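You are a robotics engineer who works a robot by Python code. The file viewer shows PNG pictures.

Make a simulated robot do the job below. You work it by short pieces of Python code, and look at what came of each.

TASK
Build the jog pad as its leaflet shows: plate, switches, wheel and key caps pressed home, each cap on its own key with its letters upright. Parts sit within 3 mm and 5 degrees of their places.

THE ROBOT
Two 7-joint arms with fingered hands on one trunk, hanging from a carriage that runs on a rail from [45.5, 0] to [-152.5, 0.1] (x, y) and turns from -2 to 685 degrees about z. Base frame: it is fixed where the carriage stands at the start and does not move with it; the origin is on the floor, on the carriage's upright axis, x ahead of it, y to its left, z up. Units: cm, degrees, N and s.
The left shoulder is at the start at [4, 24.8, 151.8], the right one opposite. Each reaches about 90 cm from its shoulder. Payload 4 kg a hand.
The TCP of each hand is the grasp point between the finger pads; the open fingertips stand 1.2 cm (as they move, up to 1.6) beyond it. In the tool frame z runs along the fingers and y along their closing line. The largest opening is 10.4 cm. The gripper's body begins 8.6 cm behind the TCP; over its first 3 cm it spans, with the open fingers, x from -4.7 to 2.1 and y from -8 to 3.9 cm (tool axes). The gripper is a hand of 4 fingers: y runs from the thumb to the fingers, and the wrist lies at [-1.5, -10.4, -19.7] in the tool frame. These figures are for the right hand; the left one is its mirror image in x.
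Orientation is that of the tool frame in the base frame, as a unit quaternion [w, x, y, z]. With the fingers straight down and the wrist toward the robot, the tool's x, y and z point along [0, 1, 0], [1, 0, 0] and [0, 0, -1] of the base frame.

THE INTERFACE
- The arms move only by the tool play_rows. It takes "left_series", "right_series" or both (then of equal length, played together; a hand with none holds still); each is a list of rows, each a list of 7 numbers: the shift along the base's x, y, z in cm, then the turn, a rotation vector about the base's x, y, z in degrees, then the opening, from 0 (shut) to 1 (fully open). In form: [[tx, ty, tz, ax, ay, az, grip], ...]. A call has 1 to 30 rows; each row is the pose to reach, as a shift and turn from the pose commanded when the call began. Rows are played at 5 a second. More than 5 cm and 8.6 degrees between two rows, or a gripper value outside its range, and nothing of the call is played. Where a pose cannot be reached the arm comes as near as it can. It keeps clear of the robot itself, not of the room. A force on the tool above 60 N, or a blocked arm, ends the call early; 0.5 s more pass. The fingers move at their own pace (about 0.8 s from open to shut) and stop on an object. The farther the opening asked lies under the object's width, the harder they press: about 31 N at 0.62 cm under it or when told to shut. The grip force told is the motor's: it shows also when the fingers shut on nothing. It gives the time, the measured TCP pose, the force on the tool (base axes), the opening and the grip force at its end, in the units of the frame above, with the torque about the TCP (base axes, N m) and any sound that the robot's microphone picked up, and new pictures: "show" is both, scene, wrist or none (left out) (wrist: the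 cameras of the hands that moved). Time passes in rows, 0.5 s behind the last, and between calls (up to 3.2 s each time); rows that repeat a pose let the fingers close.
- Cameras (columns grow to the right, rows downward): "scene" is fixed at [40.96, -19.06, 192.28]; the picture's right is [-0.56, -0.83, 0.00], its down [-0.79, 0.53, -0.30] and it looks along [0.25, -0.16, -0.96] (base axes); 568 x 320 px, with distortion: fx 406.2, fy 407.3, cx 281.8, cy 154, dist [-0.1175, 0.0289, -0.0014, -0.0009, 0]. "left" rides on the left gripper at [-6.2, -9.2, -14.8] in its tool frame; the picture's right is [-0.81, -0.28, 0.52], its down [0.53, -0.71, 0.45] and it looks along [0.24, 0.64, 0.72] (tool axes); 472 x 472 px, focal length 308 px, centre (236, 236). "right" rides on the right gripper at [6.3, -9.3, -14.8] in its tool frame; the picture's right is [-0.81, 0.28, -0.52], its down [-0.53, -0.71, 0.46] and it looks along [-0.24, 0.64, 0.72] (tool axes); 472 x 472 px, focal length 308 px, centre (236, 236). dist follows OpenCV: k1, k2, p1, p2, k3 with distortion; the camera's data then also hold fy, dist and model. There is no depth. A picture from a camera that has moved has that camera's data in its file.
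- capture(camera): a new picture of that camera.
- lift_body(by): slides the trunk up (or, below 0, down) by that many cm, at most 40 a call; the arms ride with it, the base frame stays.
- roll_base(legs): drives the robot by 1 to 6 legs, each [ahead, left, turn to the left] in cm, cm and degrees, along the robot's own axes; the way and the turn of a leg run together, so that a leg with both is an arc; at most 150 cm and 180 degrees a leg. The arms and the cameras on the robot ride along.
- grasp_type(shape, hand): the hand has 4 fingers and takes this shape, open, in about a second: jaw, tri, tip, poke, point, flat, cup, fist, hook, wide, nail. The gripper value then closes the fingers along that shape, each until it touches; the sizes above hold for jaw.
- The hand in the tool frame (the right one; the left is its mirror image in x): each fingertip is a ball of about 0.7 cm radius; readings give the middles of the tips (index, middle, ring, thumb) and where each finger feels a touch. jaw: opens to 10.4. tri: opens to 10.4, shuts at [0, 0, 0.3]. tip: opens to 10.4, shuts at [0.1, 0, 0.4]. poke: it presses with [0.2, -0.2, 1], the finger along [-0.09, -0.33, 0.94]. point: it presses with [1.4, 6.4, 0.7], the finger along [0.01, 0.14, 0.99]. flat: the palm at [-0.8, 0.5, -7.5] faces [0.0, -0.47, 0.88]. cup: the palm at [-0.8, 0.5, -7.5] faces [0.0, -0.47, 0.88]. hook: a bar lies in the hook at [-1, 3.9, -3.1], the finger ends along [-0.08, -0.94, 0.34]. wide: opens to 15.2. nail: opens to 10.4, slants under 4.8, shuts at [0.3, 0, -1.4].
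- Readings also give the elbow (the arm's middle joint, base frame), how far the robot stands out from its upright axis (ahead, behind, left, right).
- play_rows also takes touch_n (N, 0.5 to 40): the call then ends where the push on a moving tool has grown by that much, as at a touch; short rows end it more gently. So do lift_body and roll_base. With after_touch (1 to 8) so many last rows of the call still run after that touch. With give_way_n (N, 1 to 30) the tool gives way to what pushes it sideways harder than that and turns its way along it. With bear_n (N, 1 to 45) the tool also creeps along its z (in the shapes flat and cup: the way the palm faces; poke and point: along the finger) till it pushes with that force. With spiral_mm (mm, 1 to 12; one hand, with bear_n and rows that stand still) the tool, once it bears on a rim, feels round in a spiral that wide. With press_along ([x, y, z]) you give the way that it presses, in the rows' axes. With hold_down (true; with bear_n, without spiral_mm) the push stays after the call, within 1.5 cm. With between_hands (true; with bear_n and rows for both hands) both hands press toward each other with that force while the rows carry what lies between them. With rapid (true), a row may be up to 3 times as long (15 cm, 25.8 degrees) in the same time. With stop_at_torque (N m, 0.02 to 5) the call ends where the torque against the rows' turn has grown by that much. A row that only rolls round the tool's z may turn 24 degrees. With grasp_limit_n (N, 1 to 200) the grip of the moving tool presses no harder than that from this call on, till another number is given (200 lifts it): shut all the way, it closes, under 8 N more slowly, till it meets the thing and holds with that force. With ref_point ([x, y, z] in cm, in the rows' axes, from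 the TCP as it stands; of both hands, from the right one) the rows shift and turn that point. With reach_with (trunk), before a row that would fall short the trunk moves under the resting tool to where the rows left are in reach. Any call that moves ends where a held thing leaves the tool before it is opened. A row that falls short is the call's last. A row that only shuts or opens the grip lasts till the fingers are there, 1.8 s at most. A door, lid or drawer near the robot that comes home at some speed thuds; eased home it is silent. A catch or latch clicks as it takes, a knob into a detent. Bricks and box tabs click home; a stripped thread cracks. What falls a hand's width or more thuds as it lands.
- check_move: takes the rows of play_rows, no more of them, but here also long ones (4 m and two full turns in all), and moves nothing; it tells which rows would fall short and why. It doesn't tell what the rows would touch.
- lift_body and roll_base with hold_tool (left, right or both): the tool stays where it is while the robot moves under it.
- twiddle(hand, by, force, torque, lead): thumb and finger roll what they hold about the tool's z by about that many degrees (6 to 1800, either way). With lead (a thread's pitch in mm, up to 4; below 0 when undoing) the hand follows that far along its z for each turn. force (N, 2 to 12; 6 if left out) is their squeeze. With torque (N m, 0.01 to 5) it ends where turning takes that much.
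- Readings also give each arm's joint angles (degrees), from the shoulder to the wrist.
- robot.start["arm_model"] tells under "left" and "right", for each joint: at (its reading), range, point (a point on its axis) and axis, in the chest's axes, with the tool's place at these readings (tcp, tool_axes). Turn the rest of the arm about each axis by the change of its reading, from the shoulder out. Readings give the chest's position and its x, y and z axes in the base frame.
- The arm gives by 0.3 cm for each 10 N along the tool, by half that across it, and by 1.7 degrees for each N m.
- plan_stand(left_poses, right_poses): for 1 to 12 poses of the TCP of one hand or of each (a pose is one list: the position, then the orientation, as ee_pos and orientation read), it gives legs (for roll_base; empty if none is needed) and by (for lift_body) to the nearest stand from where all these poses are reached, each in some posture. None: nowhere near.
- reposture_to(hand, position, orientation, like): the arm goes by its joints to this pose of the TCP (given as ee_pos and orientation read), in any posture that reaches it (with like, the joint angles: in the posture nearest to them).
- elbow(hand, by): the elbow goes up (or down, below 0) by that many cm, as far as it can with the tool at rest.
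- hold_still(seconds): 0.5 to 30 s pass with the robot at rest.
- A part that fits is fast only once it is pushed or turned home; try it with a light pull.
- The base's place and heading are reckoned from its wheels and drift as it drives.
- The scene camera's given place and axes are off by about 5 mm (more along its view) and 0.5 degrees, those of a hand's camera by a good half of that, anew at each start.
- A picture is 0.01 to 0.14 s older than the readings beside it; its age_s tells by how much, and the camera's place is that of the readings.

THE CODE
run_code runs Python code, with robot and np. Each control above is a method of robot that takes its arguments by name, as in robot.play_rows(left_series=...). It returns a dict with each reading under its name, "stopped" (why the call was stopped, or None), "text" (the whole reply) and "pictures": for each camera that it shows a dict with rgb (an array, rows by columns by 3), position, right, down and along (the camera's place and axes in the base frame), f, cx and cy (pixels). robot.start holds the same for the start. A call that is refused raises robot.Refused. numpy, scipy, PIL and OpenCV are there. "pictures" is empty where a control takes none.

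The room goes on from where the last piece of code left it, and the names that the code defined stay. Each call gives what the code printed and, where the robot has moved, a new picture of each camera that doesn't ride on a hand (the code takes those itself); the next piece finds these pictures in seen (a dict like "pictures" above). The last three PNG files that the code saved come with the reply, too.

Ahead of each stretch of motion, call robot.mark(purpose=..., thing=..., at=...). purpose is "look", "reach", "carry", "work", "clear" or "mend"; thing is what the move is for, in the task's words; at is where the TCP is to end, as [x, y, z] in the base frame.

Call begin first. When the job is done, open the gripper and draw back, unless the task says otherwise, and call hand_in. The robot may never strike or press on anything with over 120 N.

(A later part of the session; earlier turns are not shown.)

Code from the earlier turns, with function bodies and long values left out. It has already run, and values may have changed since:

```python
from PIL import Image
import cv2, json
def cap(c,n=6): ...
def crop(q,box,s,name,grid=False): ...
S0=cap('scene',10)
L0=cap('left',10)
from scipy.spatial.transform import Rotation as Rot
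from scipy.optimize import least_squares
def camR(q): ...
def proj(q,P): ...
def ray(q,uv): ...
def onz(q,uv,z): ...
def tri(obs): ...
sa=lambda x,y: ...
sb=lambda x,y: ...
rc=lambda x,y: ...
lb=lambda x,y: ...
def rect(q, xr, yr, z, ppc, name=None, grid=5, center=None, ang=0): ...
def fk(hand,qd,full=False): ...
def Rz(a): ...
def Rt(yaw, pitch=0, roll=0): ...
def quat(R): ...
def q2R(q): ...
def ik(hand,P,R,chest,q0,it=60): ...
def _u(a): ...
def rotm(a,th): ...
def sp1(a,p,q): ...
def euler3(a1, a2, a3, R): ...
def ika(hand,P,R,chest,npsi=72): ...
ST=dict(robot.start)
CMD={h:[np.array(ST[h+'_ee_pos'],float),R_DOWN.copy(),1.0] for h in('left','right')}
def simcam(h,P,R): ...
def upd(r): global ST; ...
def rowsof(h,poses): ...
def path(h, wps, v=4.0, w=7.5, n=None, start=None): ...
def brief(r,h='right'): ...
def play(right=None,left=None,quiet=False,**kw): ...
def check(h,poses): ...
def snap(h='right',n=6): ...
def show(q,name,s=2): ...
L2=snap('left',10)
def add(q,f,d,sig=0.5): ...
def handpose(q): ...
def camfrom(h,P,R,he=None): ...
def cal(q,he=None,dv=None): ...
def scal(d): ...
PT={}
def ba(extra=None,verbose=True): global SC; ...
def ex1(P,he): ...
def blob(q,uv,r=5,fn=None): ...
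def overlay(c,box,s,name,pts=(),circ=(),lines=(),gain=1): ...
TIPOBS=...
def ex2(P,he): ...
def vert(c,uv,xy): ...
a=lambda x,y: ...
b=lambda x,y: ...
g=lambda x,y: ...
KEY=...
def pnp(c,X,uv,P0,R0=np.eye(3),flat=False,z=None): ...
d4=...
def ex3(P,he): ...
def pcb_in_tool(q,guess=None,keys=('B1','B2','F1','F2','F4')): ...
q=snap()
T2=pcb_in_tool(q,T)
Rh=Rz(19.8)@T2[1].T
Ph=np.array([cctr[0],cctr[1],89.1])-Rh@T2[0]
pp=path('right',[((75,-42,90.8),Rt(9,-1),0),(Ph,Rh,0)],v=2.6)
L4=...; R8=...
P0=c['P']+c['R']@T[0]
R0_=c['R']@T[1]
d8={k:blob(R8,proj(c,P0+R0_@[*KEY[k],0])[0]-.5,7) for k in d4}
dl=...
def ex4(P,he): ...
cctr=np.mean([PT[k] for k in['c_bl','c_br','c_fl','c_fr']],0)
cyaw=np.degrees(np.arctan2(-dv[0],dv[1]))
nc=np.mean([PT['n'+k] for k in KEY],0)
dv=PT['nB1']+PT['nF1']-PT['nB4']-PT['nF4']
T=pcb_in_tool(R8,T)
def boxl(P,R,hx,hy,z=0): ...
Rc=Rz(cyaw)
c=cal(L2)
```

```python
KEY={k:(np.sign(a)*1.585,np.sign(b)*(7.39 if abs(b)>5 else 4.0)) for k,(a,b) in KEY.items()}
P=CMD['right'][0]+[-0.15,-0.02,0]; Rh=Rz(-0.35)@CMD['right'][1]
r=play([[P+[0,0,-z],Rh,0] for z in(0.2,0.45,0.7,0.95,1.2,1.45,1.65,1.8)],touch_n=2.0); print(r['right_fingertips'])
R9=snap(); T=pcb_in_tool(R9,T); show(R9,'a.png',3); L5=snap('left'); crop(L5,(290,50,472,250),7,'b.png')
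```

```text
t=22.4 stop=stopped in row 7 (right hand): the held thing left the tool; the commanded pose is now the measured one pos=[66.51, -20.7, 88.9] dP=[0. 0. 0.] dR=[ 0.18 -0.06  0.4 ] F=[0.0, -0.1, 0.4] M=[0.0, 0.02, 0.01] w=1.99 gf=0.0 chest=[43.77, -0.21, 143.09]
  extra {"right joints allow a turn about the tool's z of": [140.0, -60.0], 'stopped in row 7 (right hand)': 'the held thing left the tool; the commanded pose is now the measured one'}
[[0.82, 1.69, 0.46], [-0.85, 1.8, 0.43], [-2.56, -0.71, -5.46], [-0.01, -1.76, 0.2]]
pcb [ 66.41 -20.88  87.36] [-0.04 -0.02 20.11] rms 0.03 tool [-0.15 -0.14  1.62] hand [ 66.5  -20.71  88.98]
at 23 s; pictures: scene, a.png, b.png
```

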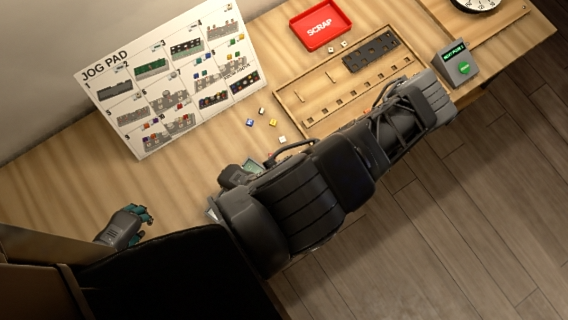

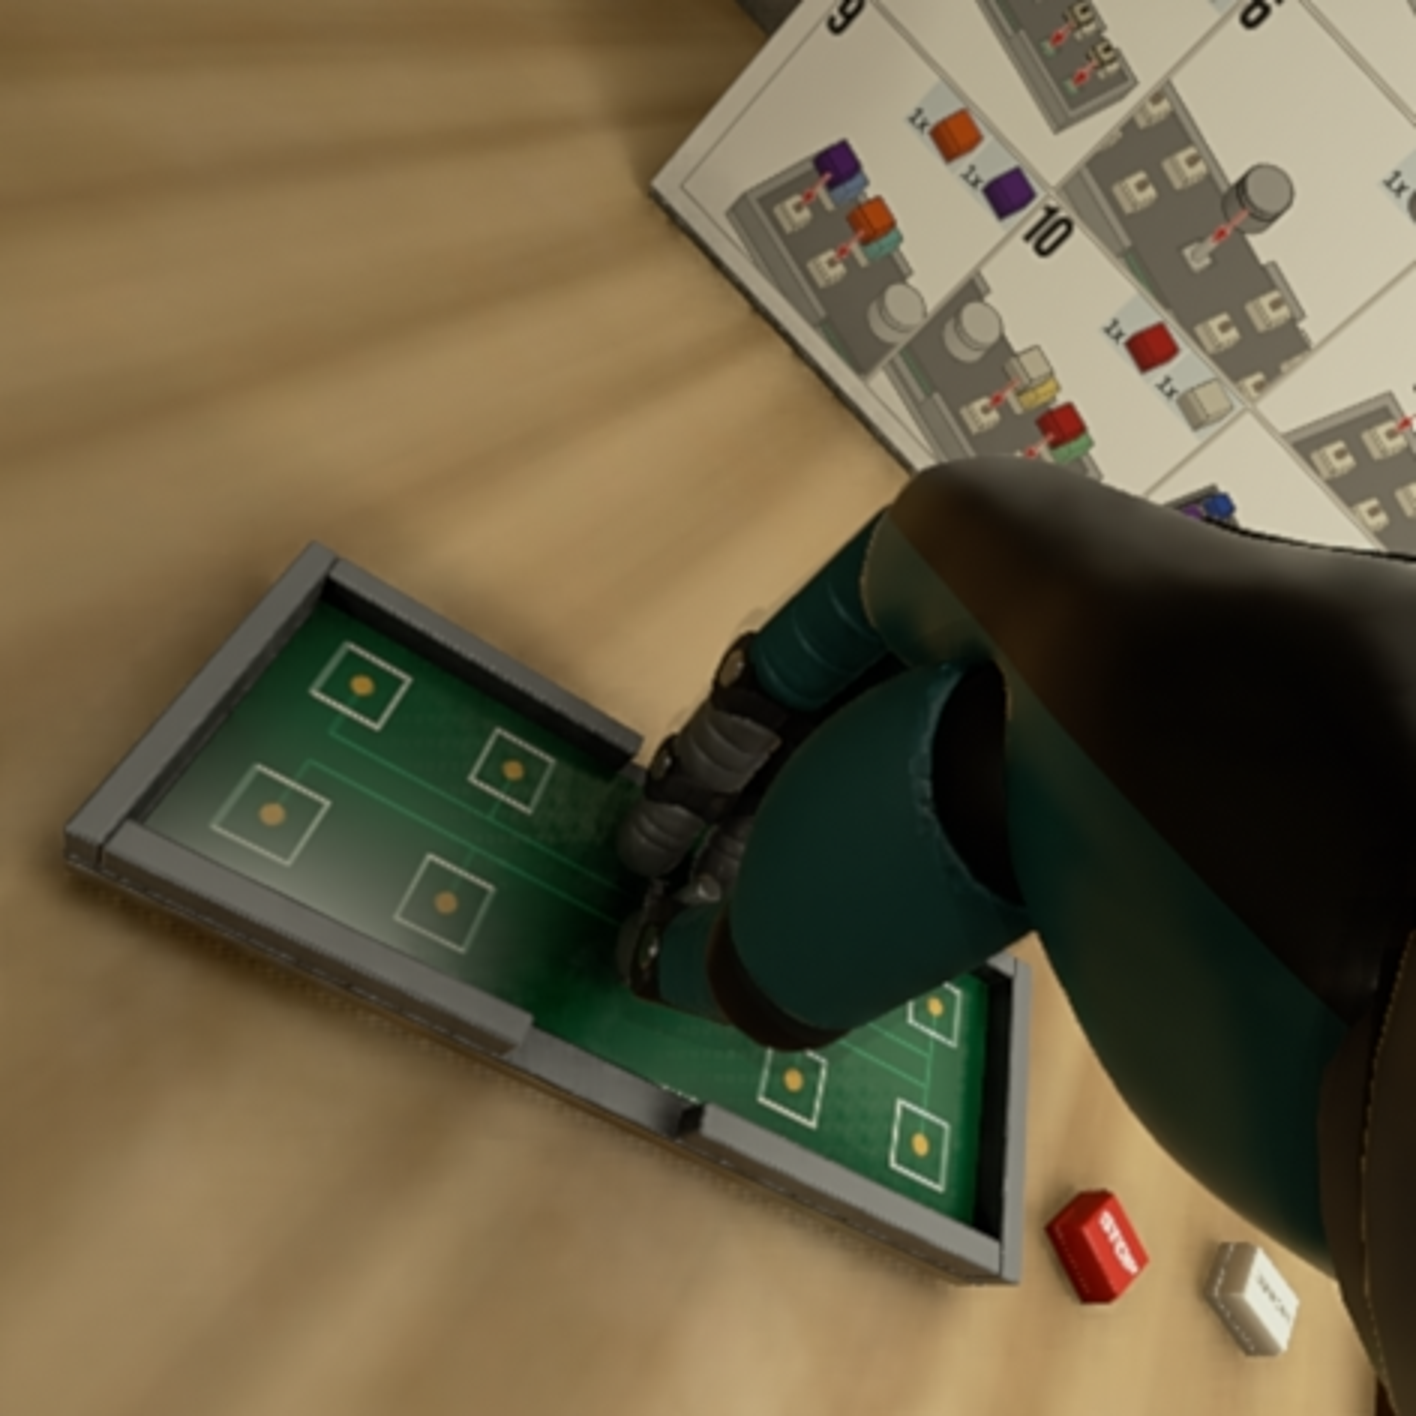

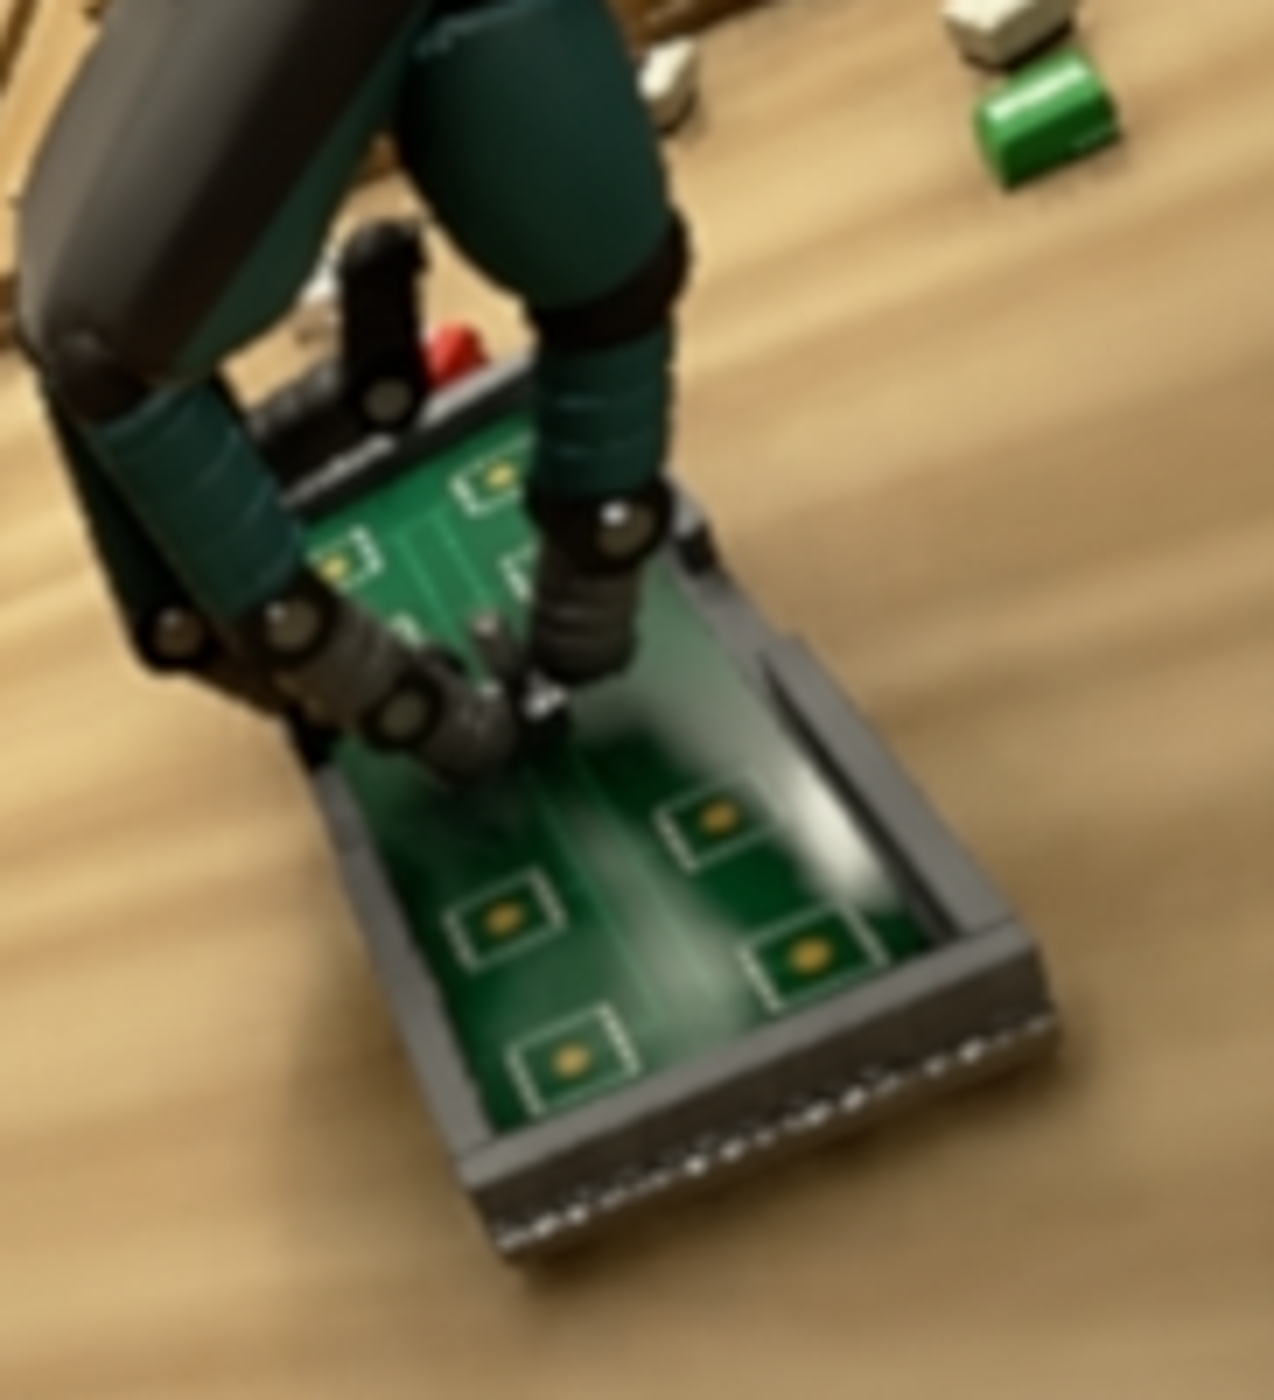

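```python
CMD['right'][0]=np.array(ST['right_ee_pos']); CMD['right'][1]=q2R(ST['right_orientation']); CMD['right'][2]=0.2
P0=CMD['right'][0]
pr=path('right',[(P0+[0,0,2.2],CMD['right'][1],0.4),((69,-32,94),Rt(14),0.64),((78,-66,94.5),Rt(2),0.64),((80.03,-76.05,92.0),Rt(0,-1),0.64)],v=4.2); print(len(pr))
c=robot.check_move(right_series=rowsof('right',pr)); print(c['text'])
print(ika('right',(80.03,-76.05,88.7),Rt(0,-1),ST['chest position'])[2])
if 'every row' in c['text']:
    robot.mark(purpose='reach',thing='plate',at=[80.03,-76.05,88.7])
    r=play(pr); print(r['right_fingertips'],r['right_joint angles'])
    R10=snap(n=8); show(R10,'a.png',3); L6=snap('left'); crop(L6,(290,50,472,250),7,'b.png')
```

```text
17
every row is in reach
right fingertips at the last pose, as now bent (base frame): [[80.8, -75.3, 91.6], [81.0, -77.1, 91.7], [79.2, -78.7, 97.5], [78.9, -76.2, 91.7]]
66.58625255164411
t=28.4 stop=None pos=[79.96, -76.08, 92.05] dP=[-0.07 -0.03  0.05] dR=[ 0.08 -0.05  0.  ] F=[0.5, 0.6, 0.0] M=[-0.02, 0.01, 0.01] w=6.49 gf=0.0 chest=[43.68, 0.01, 142.98]
  extra {"right joints allow a turn about the tool's z of": [150.0, -10.0]}
[[0.93, 3.9, 0.46], [-0.9, 3.97, 0.38], [-2.56, -0.71, -5.46], [-0.03, -4.11, 0.35]] [64.1, 73.9, -137.8, 44.2, 35.8, 36.0, 72.4]
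at 28 s; pictures: scene, a.png, b.png
```

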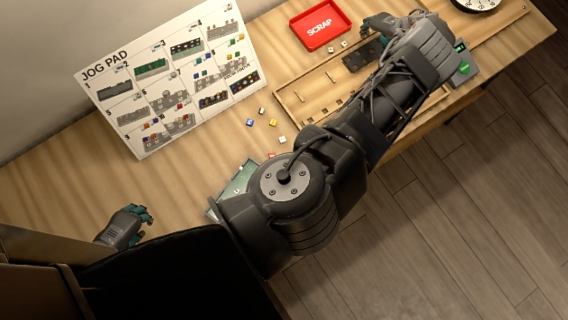

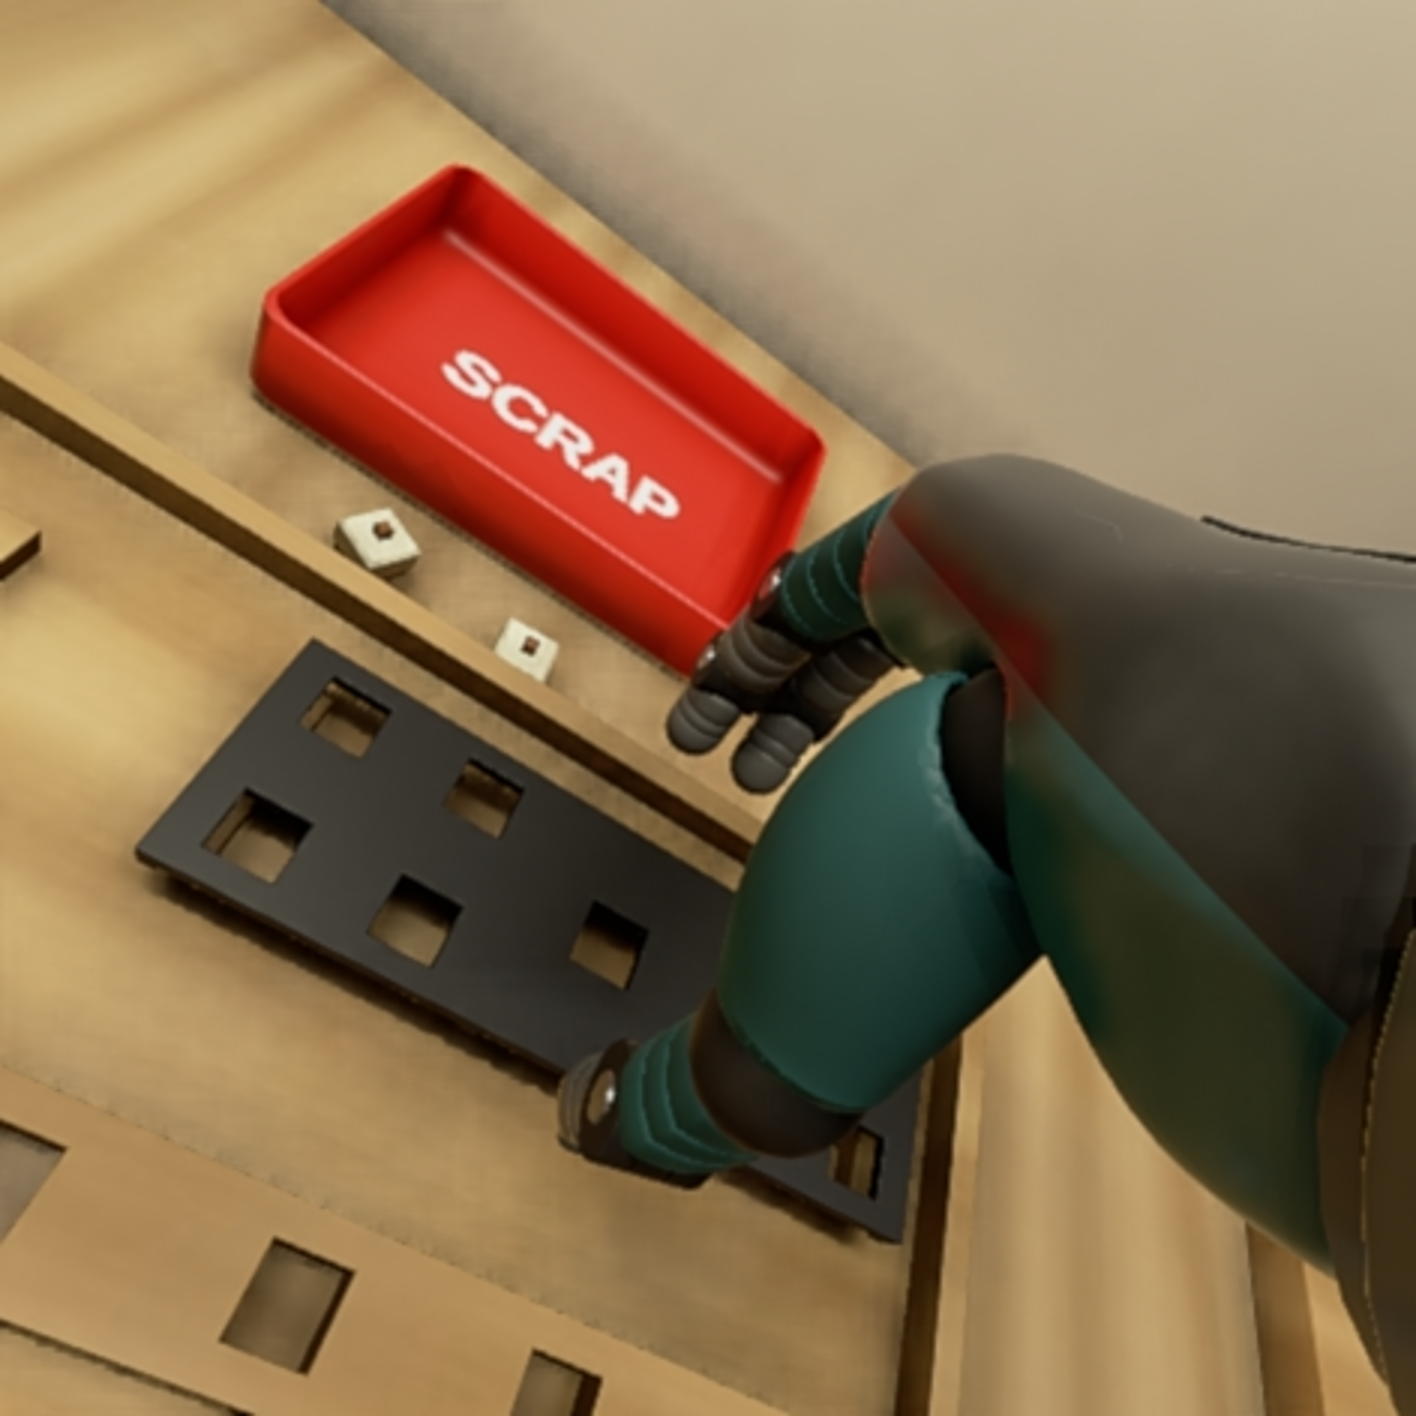

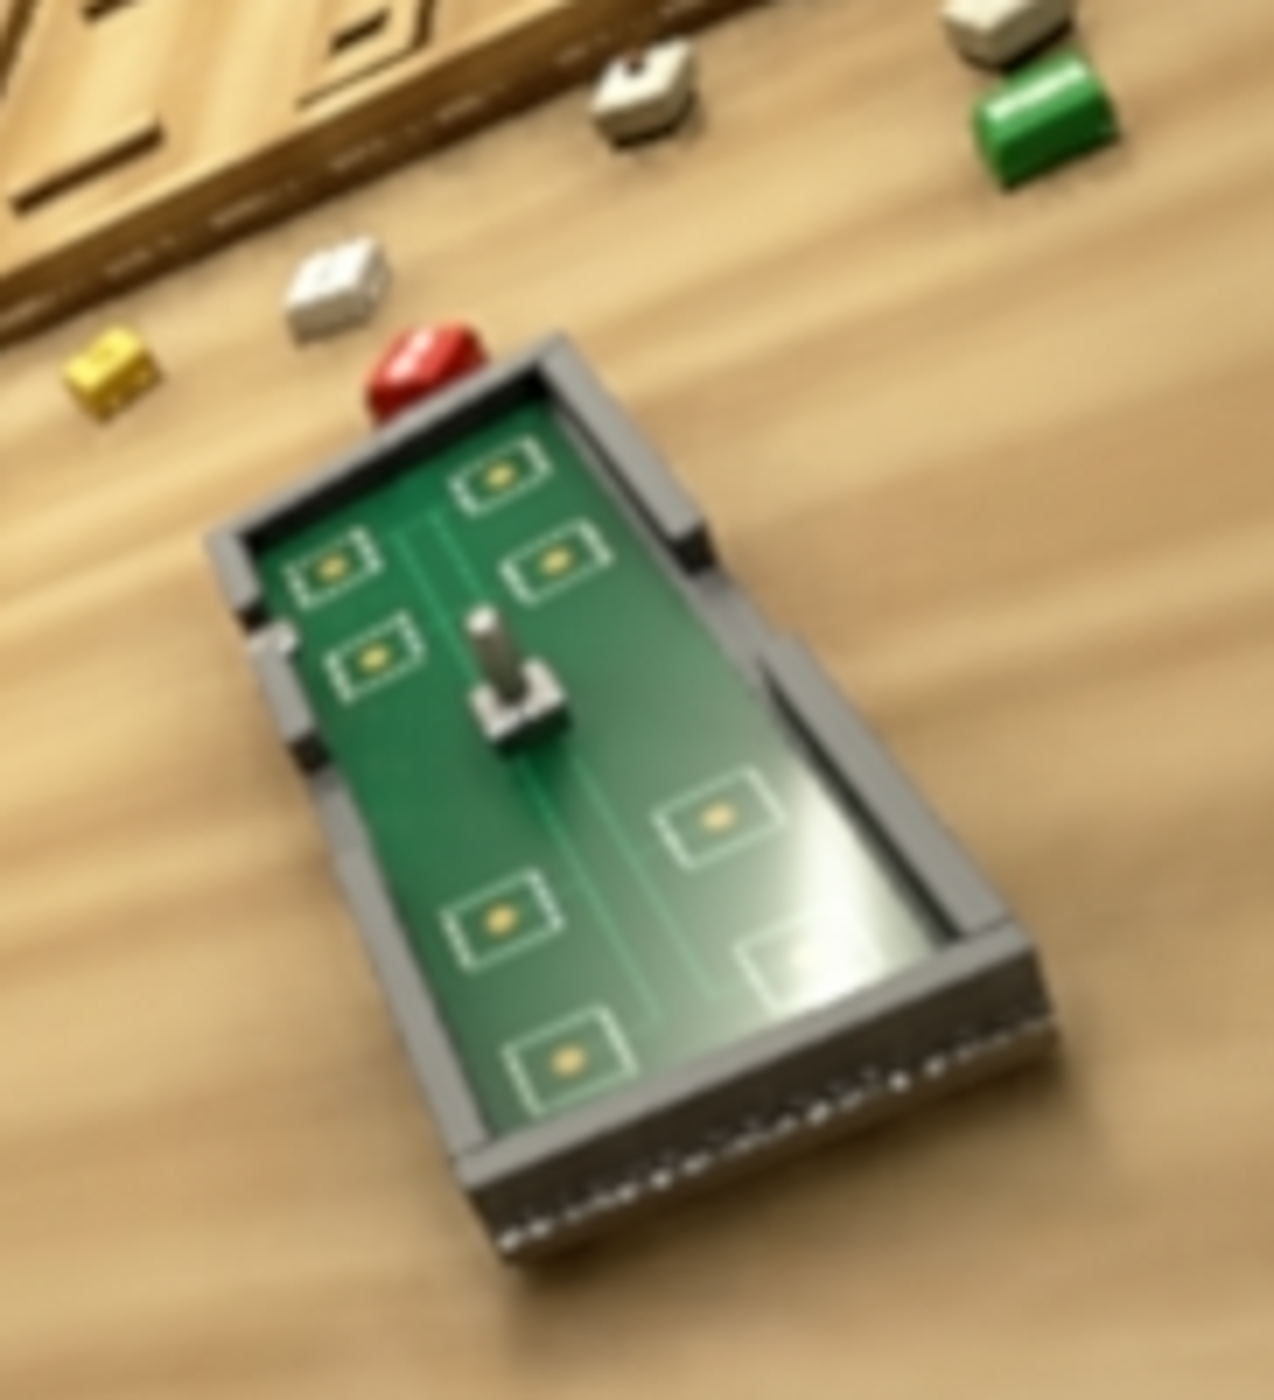

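```python
def cropg(q,box,s,name,gain=1,gamma=1):
    a=(255*(q['f32']*gain/255).clip(0,1)**gamma).astype(np.uint8); im=Image.fromarray(a).crop(box); im=im.resize((int(im.width*s),int(im.height*s)),Image.BICUBIC); im.save(name); return im
R10=snap(n=14)
cropg(R10,(35,200,225,375),8,'a.png',1.0,0.55); cropg(R10,(225,350,325,430),12,'b.png',1,0.55); cropg(R10,(100,155,200,240),12,'c.png')
```

```text
at 28 s; pictures: a.png, b.png, c.png
```

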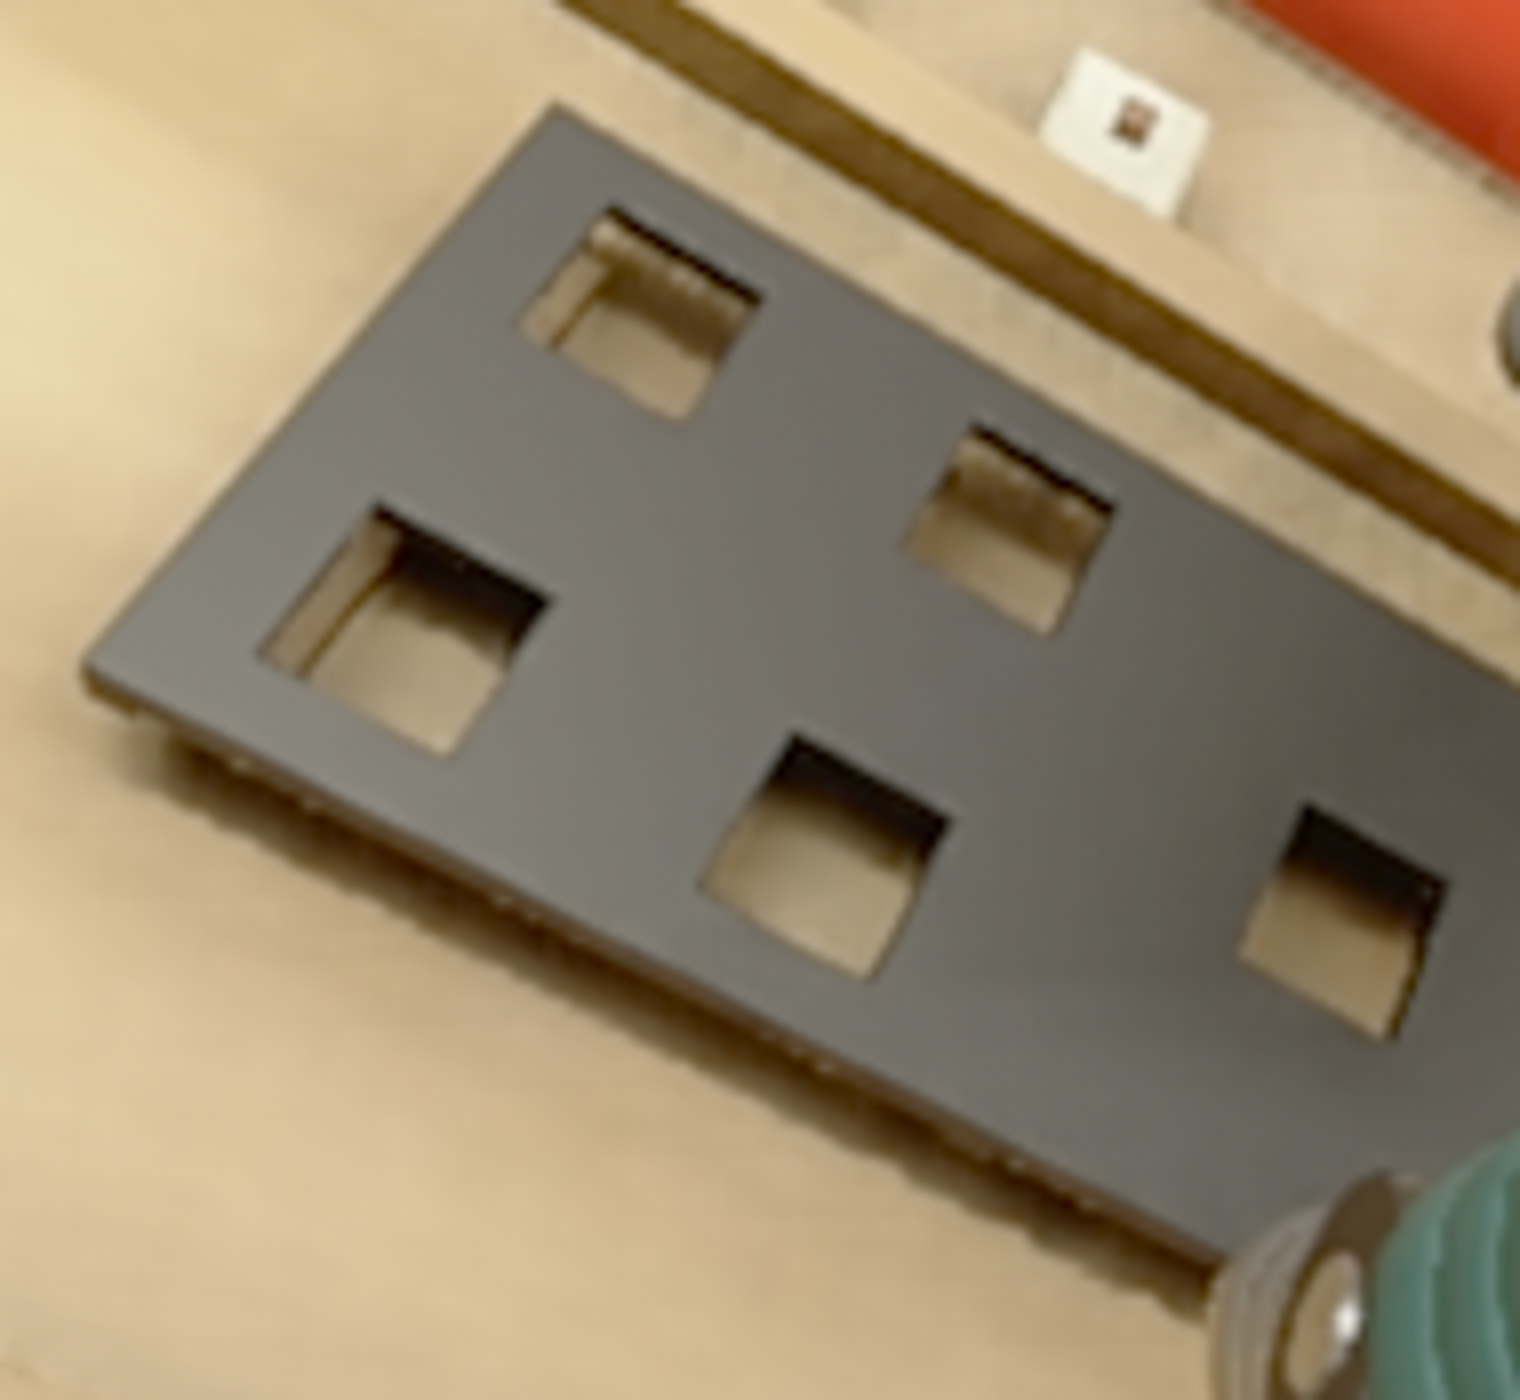

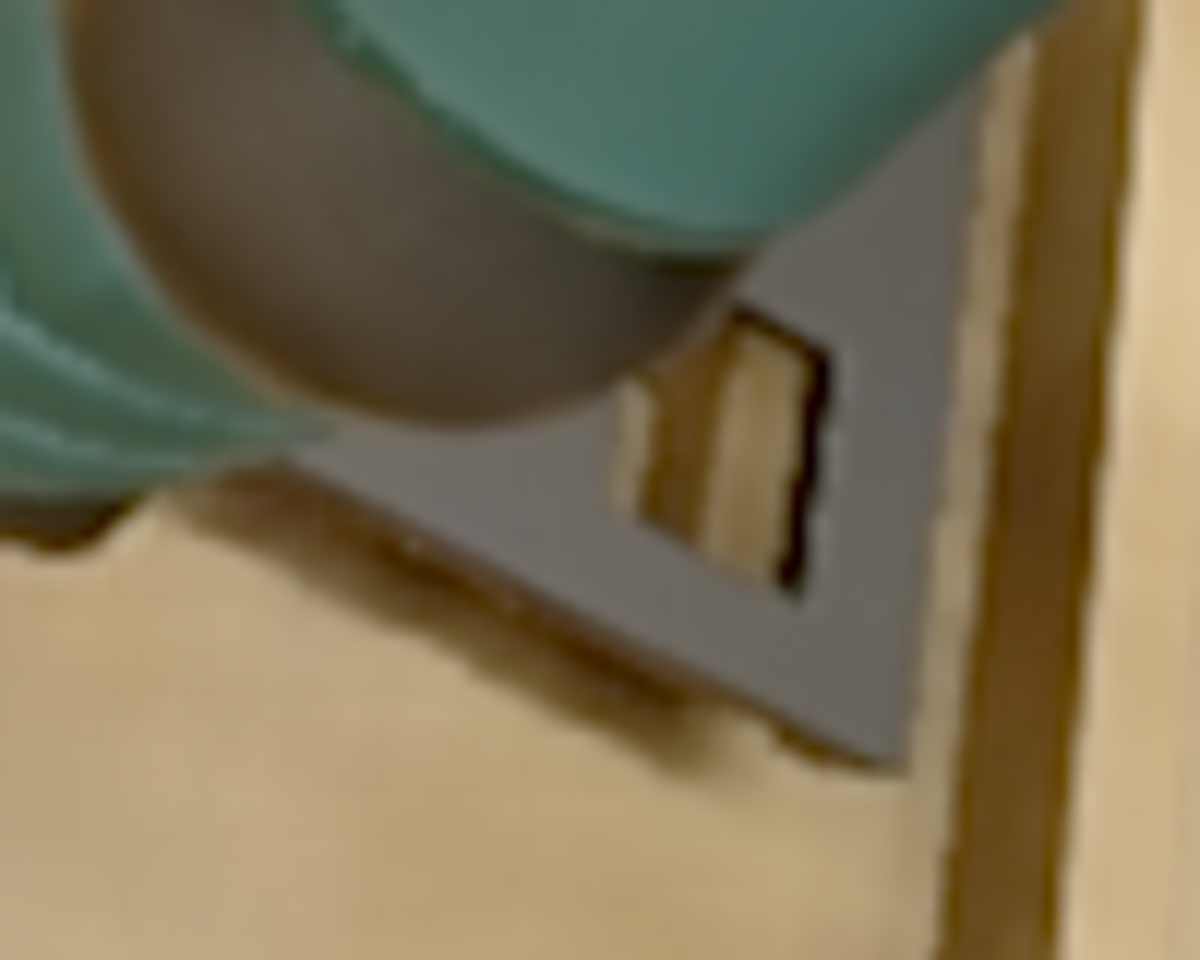

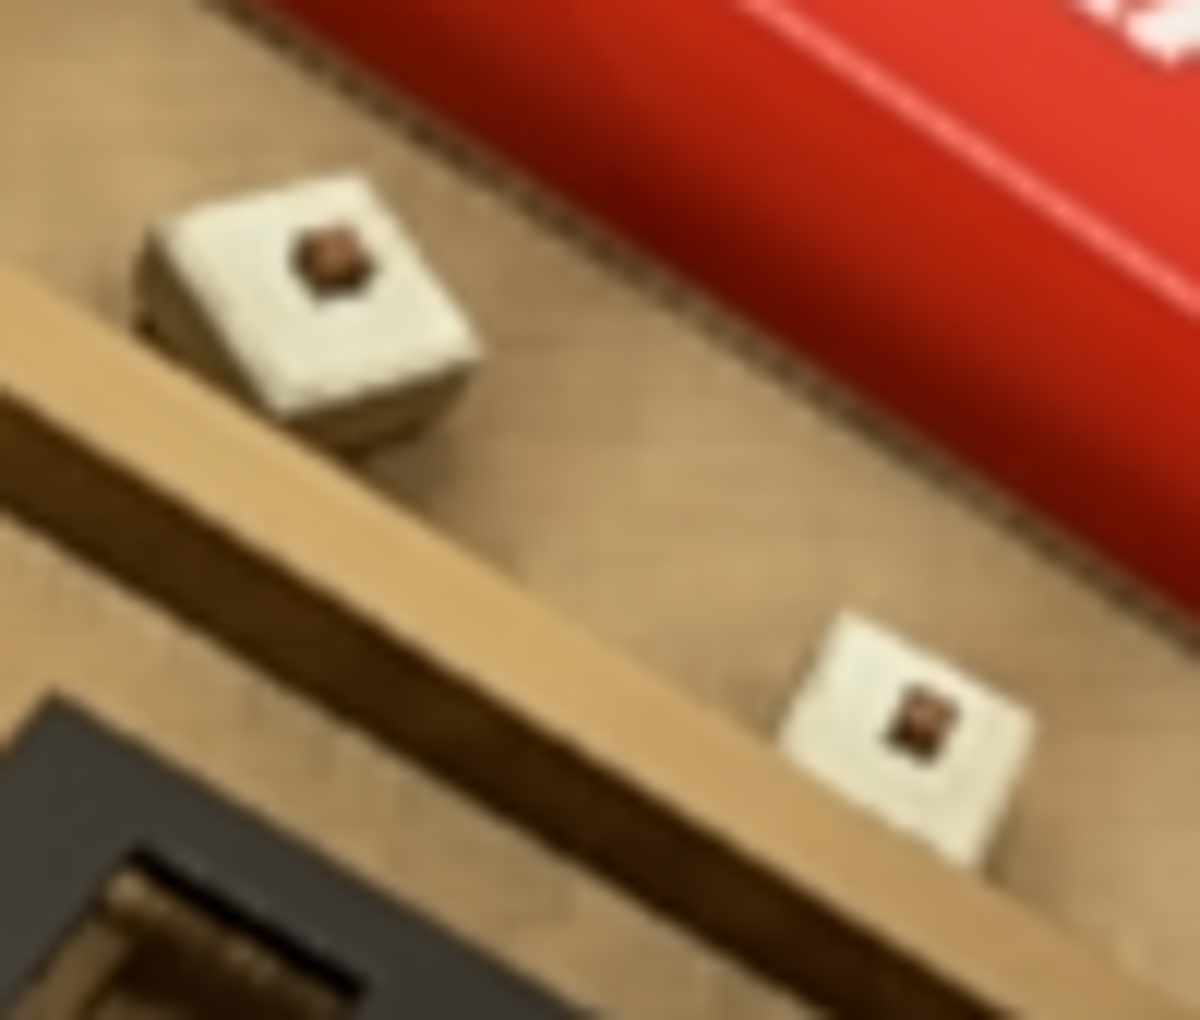

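```python
a=lambda x,y:(35+x/8,200+y/8); b=lambda x,y:(225+x/12,350+y/12)
HC={'B1':[(612,203),(766,296),(684,428),(514,326)],'B2':[(976,421),(1119,507),(1054,642),(898,547)],'F1':[(377,499),(556,599),(448,762),(254,655)],'F2':[(795,731),(955,818),(872,987),(694,888)],'C':[(1305,799),(1452,880),(1393,1046),(1235,957)]}
KEY['C']=(0.,0.); SG=[(1,1),(1,-1),(-1,-1),(-1,1)]
c=cal(R10)
def f(x):
    P=x[:3];R=Rot.from_rotvec(x[3:6],degrees=True).as_matrix(); res=[]
    for k,cs in HC.items():
        h=x[7] if k=='C' else x[6]
        res.append(proj(c,[P+R@[KEY[k][0]+sx*h,KEY[k][1]+sy*h,0] for sx,sy in SG])-np.array([a(*p) for p in cs]))
    res.append(proj(c,[P+R@[x[8],x[9],0],P+R@[-x[8],x[9],0],P+R@[-x[8],-x[9],0]])-np.array([a(555,100),a(82,662),b(905,772)]))
    res.append(proj(c,[P+R@[KEY['F4'][0]+sx*x[6],KEY['F4'][1]+sy*x[6],0] for sx,sy in SG[1:]])-np.array([b(836,352),b(803,606),b(610,500)]))
    return np.concatenate(res).ravel()
s=least_squares(f,[80,-76,88.5,0,0,0,.7,.7,2.8,8.9]); print(np.round(s.x,3).tolist(),np.sqrt(np.mean(s.fun**2)),np.sqrt(np.diag(np.linalg.inv(s.jac.T@s.jac)))*0.25)
print('tool',c['R'].T@(s.x[:3]-c['P']),c['P'],CMD['right'][0])
p=s.x[:3]+[KEY['B1'][0]+s.x[6],KEY['B1'][1]+s.x[6],0]; print('thick',vert(c,a(603,220),p))
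p=s.x[:3]+[-s.x[8],s.x[9],0]; print('foot',vert(c,a(84,692),p))
PLX=s.x
```

```text
[80.07, -76.213, 88.456, -0.041, -0.202, 0.072, 0.716, 0.765, 2.86, 8.955] 0.26539969091884746 [0.01 0.   0.02 0.14 0.29 0.06 0.   0.01 0.01 0.01]
tool [-0.1  -0.02  3.59] [ 80.03 -76.12  92.05] [ 80.03 -76.05  92.  ]
thick (np.float64(88.16), np.float64(0.0))
foot (np.float64(87.86), np.float64(0.04))
at 28 s; pictures: none, as the robot has not moved
```

```python
from scipy.ndimage import map_coordinates, gaussian_filter1d
def sq(cx,cy,hx,hy,z=0,sides=(0,1,2,3)):
    p=[np.array([cx+sx*hx,cy+sy*hy,z]) for sx,sy in SG]; return [(p[i],p[(i+1)%4]) for i in sides]   # 0 back,1 right,2 front,3 left
def handmask(q):
    a=q['f32']; teal=((a[...,1]>a[...,0]*1.5+2)&(a[...,2]>a[...,1]*0.68)).astype(np.uint8)
    return cv2.dilate(cv2.morphologyEx(teal,cv2.MORPH_OPEN,np.ones((5,5),np.uint8)),np.ones((7,7),np.uint8))>0
def edgepts(c,X,Tg,rng=2.5,thr=4,mask=None,chan=None):
    uv=proj(c,X); t=proj(c,X+0.01*Tg)-uv; t/=np.linalg.norm(t,axis=1)[:,None]; n=np.c_[-t[:,1],t[:,0]]
    s=np.arange(-rng-1.5,rng+1.51,0.25); pp=uv[:,None,:]+s[None,:,None]*n[:,None,:]-.5
    img=c['f32'] if chan is None else chan(c['f32'])
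    prof=np.stack([sum(map_coordinates(img[...,k],[pp[...,1]+o*t[:,None,1],pp[...,0]+o*t[:,None,0]],order=1,mode='nearest') for o in(-.7,0,.7))/3 for k in range(img.shape[2])],-1)
    g=np.linalg.norm(gaussian_filter1d(prof,2.0,axis=1,order=1),axis=2)*4
    gi=g[:,6:-6]; j=gi.argmax(1)+6; i=np.arange(len(j)); y0,y1,y2=g[i,j-1],g[i,j],g[i,j+1]
    ok=(y1>thr)&(y1>=y0)&(y1>=y2)&(uv>3).all(1)&(uv<468).all(1)
    off=s[j]+0.25*np.clip(0.5*(y0-y2)/(y0-2*y1+y2-1e-9),-1,1)
    if mask is not None: ok&=~mask[uv[:,1].clip(0,471).astype(int),uv[:,0].clip(0,471).astype(int)]
    return uv+off[:,None]*n,n,ok,y1
def samp(segs,step=0.15,trim=0.12):
    X=[];T=[]
    for a,b in segs:
        L=np.linalg.norm(b-a); m=max(2,int((L-2*trim)/step)); u=(b-a)/L
        for s in np.linspace(trim,L-trim,m): X.append(a+u*s);T.append(u)
    return np.array(X),np.array(T)
def efit(cs,segs,P0,R0,sig=(1,1,1,10,10,10),rngs=(4,2.5,1.5,1.2),thr=4,masks=None,chan=None,Pp=None,Rp=None):
    if isinstance(cs,dict): cs=[cs];segs=[segs];masks=[masks]
    masks=masks or [None]*len(cs); XT=[samp(s) for s in segs]; x=np.zeros(6); P0=np.array(P0,float); sig=np.array(sig,float)
    un=lambda x:(P0+x[:3],Rot.from_rotvec(x[3:],degrees=True).as_matrix()@R0)
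    for rg in rngs:
        P,R=un(x); M=[]
        for c,(X,T),mk in zip(cs,XT,masks):
            m,n,ok,g=edgepts(c,P+X@R.T,T@R.T,rg,thr,mk,chan); M.append((c,X[ok],m[ok],n[ok]))
        def f(x):
            P,R=un(x); e=np.concatenate([((proj(c,P+X@R.T)-m)*n).sum(1) for c,X,m,n in M if len(X)])/0.35
            return np.r_[np.sign(e)*np.sqrt(np.log1p(e*e)),x/sig]
        x=least_squares(f,x,x_scale=[.1]*3+[1]*3).x
    P,R=un(x); e=np.concatenate([((proj(c,P+X@R.T)-m)*n).sum(1) for c,X,m,n in M if len(X)])
    return P,R,(len(e),sum(len(X) for X,T in XT),round(float(np.median(np.abs(e))),2))
def seglines(segs,P,R): return [[P+R@a,P+R@b] for a,b in segs]
PLATE=sum([sq(*KEY[k],0.716,0.716,0,(1,2,3) if k in('B1','B2') else (2,3)) for k in('B1','B2','F1','F2')],[])+sq(0,0,.765,.765,0,(2,3))+sq(*KEY['F4'],.716,.716,0,(2,3))
A=np.array
PLATE+=[(A([2.86,8.95,0]),A([2.86,2,0])),(A([-2.86,8.95,0]),A([2.86,8.95,0])),(A([-2.86,-8.95,0]),A([0,-8.95,0]))]
def fitplate(q,P0,R0,name=None,**k):
    c=cal(q); P,R,info=efit(c,PLATE,P0,R0,masks=handmask(q),**k)
    print('plate',P,Rot.from_matrix(R).as_rotvec(degrees=True),info,'tool',c['R'].T@(P-c['P']),'hand',c['P'])
    if name: overlay(c,(10,160,360,450),4.5,name,lines=seglines(PLATE,P,R),gain=1.5)
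    return P,R
Pp,Rp=fitplate(R10,PLX[:3],np.eye(3))
P=CMD['right'][0]+(PLX[:3]+[0.1,0,0.27]-cal(R10)['P']); Rg=Rt(0,-1)
r=play(path('right',[(P+[0,0,1.4],Rg,0.62),(P,Rg,0.62)],v=1.0),touch_n=4); print(r['right_fingertips'])
R11=snap(); Pp,Rp=fitplate(R11,Pp,Rp,'a.png')
```

```text
plate [ 79.98 -76.19  88.68] [-1.46  0.11 -0.51] (193, 197, 0.18) tool [-0.07 -0.11  3.37] hand [ 80.03 -76.12  92.05]
t=30.3 stop=None pos=[80.16, -76.27, 88.74] dP=[-0.01 -0.13  0.06] dR=[ 0.08 -0.05  0.  ] F=[0.6, -1.2, 0.1] M=[0.0, 0.0, -0.01] w=6.37 gf=0.0 chest=[43.89, -0.1, 142.82]
  extra {"right joints allow a turn about the tool's z of": [30.0, 0.0]}
[[0.95, 3.93, 0.35], [-0.85, 3.9, 0.4], [-2.56, -0.71, -5.46], [-0.04, -4.02, 0.29]]
plate [ 80.02 -76.2   88.61] [-0.39 -0.01 -0.15] (191, 197, 0.08) tool [ 0.06 -0.09  0.16] hand [ 80.11 -76.26  88.77]
at 30 s; pictures: scene, a.png
```

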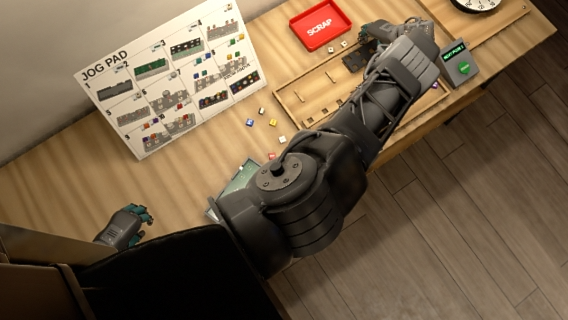

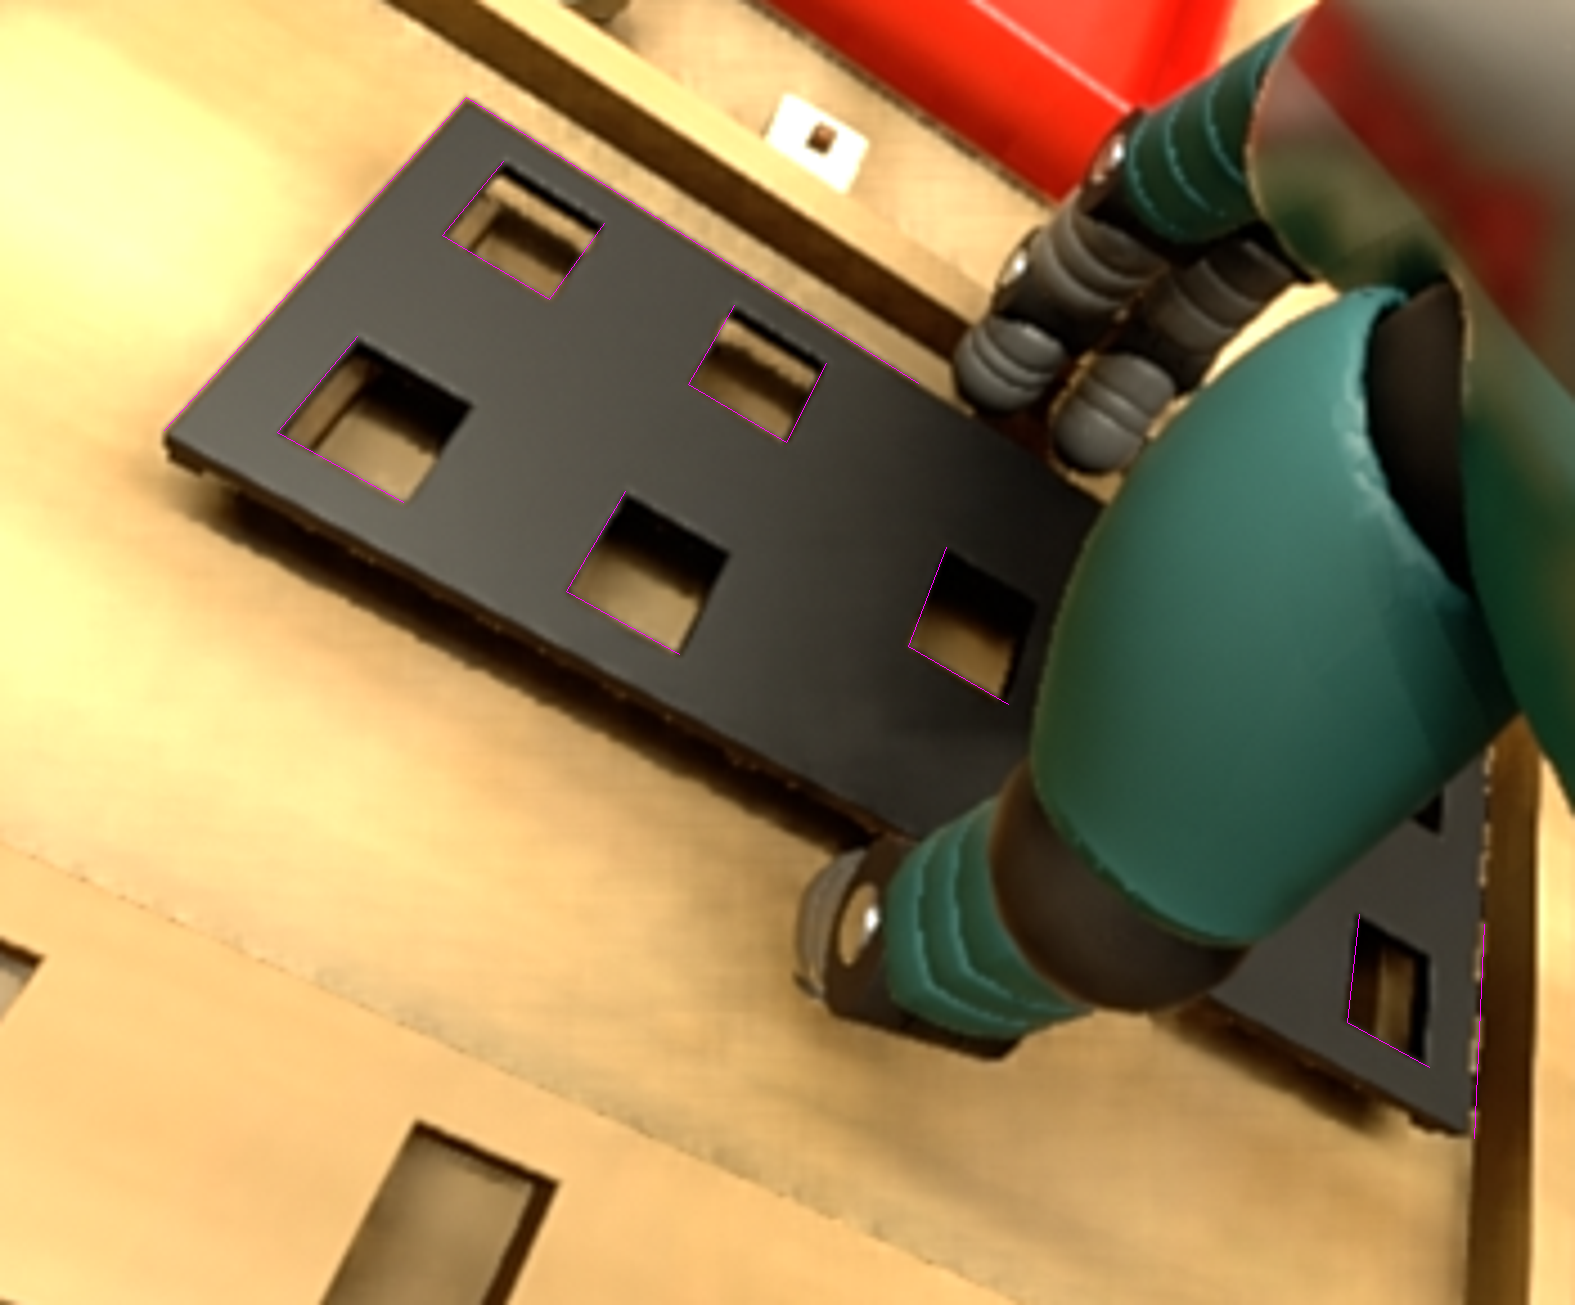

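```python
r=play([[P,Rg,0.0]]*2,grasp_limit_n=6); print(r['right_fingertips'])
```

```text
t=31.4 stop=None pos=[80.16, -76.26, 88.74] dP=[-0.01 -0.12  0.06] dR=[ 0.08 -0.05  0.  ] F=[0.0, 0.3, 1.0] M=[-0.02, 0.03, -0.01] w=5.39 gf=6.1 chest=[43.89, -0.08, 142.82]
  extra {'left_mean force': [-0.34, 0.28, 0.04], 'right_mean force': [0.0, 0.02, 0.16], 'right_touch': [[0.82, 2.91, 0.42], [-0.89, 2.87, 0.43], None, [0.0, -2.89, 0.3]], "right joints allow a turn about the tool's z of": [30.0, 0.0]}
[[0.82, 3.42, 0.37], [-0.89, 3.38, 0.39], [-2.51, -0.72, -5.76], [0.05, -3.51, 0.28]]
at 31 s; pictures: scene
```

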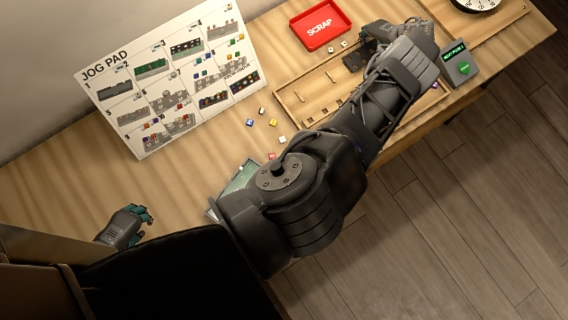

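```python
robot.mark(purpose='carry',thing='plate',at=[66.4,-21.0,88.3])
r=play([[P+[0,0,z],Rg,0.0] for z in(0.3,0.9,1.8,2.7)]); print(r['right_fingertips'])
tz=np.mean([t[2] for t in r['right_touch'] if t])
if not r['stopped'] and abs(tz-0.38)<0.15 and r['right_width']>5.2:
    pp=path('right',[((75,-52,92.2),Rt(8,-1),0),((66.45,-20.95,91.2),Rt(20.05,-1),0)],v=3.6); print(len(pp))
    r=play(pp); print(r['right_fingertips'])
R12=snap(n=10); show(R12,'a.png',3); L7=snap('left',10); crop(L7,(290,50,472,250),7,'b.png')
```

```text
t=32.7 stop=None pos=[80.07, -76.25, 91.39] dP=[-0.1  -0.11  0.01] dR=[-0.08 -0.05 -0.  ] F=[-0.2, 0.4, -1.2] M=[0.0, 0.01, -0.02] w=5.34 gf=6.3 chest=[43.89, -0.08, 142.82]
  extra {'right_touch': [[0.89, 2.95, 0.42], [-0.92, 2.8, 0.38], None, [-0.02, -2.92, 0.32]], "right joints allow a turn about the tool's z of": [140.0, -10.0]}
[[0.93, 3.4, 0.35], [-0.89, 3.38, 0.39], [-2.49, -0.41, -6.57], [0.05, -3.51, 0.28]]
17
t=37.4 stop=None pos=[66.23, -20.95, 91.27] dP=[-0.22  0.    0.07] dR=[-0.17 -0.02 -0.35] F=[-0.3, 0.2, 0.4] M=[0.0, 0.02, 0.04] w=5.31 gf=5.8 chest=[43.82, -0.06, 143.05]
  extra {'right_touch': [[0.89, 2.94, 0.46], [-0.95, 2.91, 0.45], None, [0.04, -2.94, 0.38]], "right joints allow a turn about the tool's z of": [140.0, -50.0]}
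[[0.93, 3.4, 0.35], [-0.89, 3.38, 0.39], [-2.49, -0.41, -6.57], [0.05, -3.51, 0.28]]
at 37 s; pictures: scene, a.png, b.png
```

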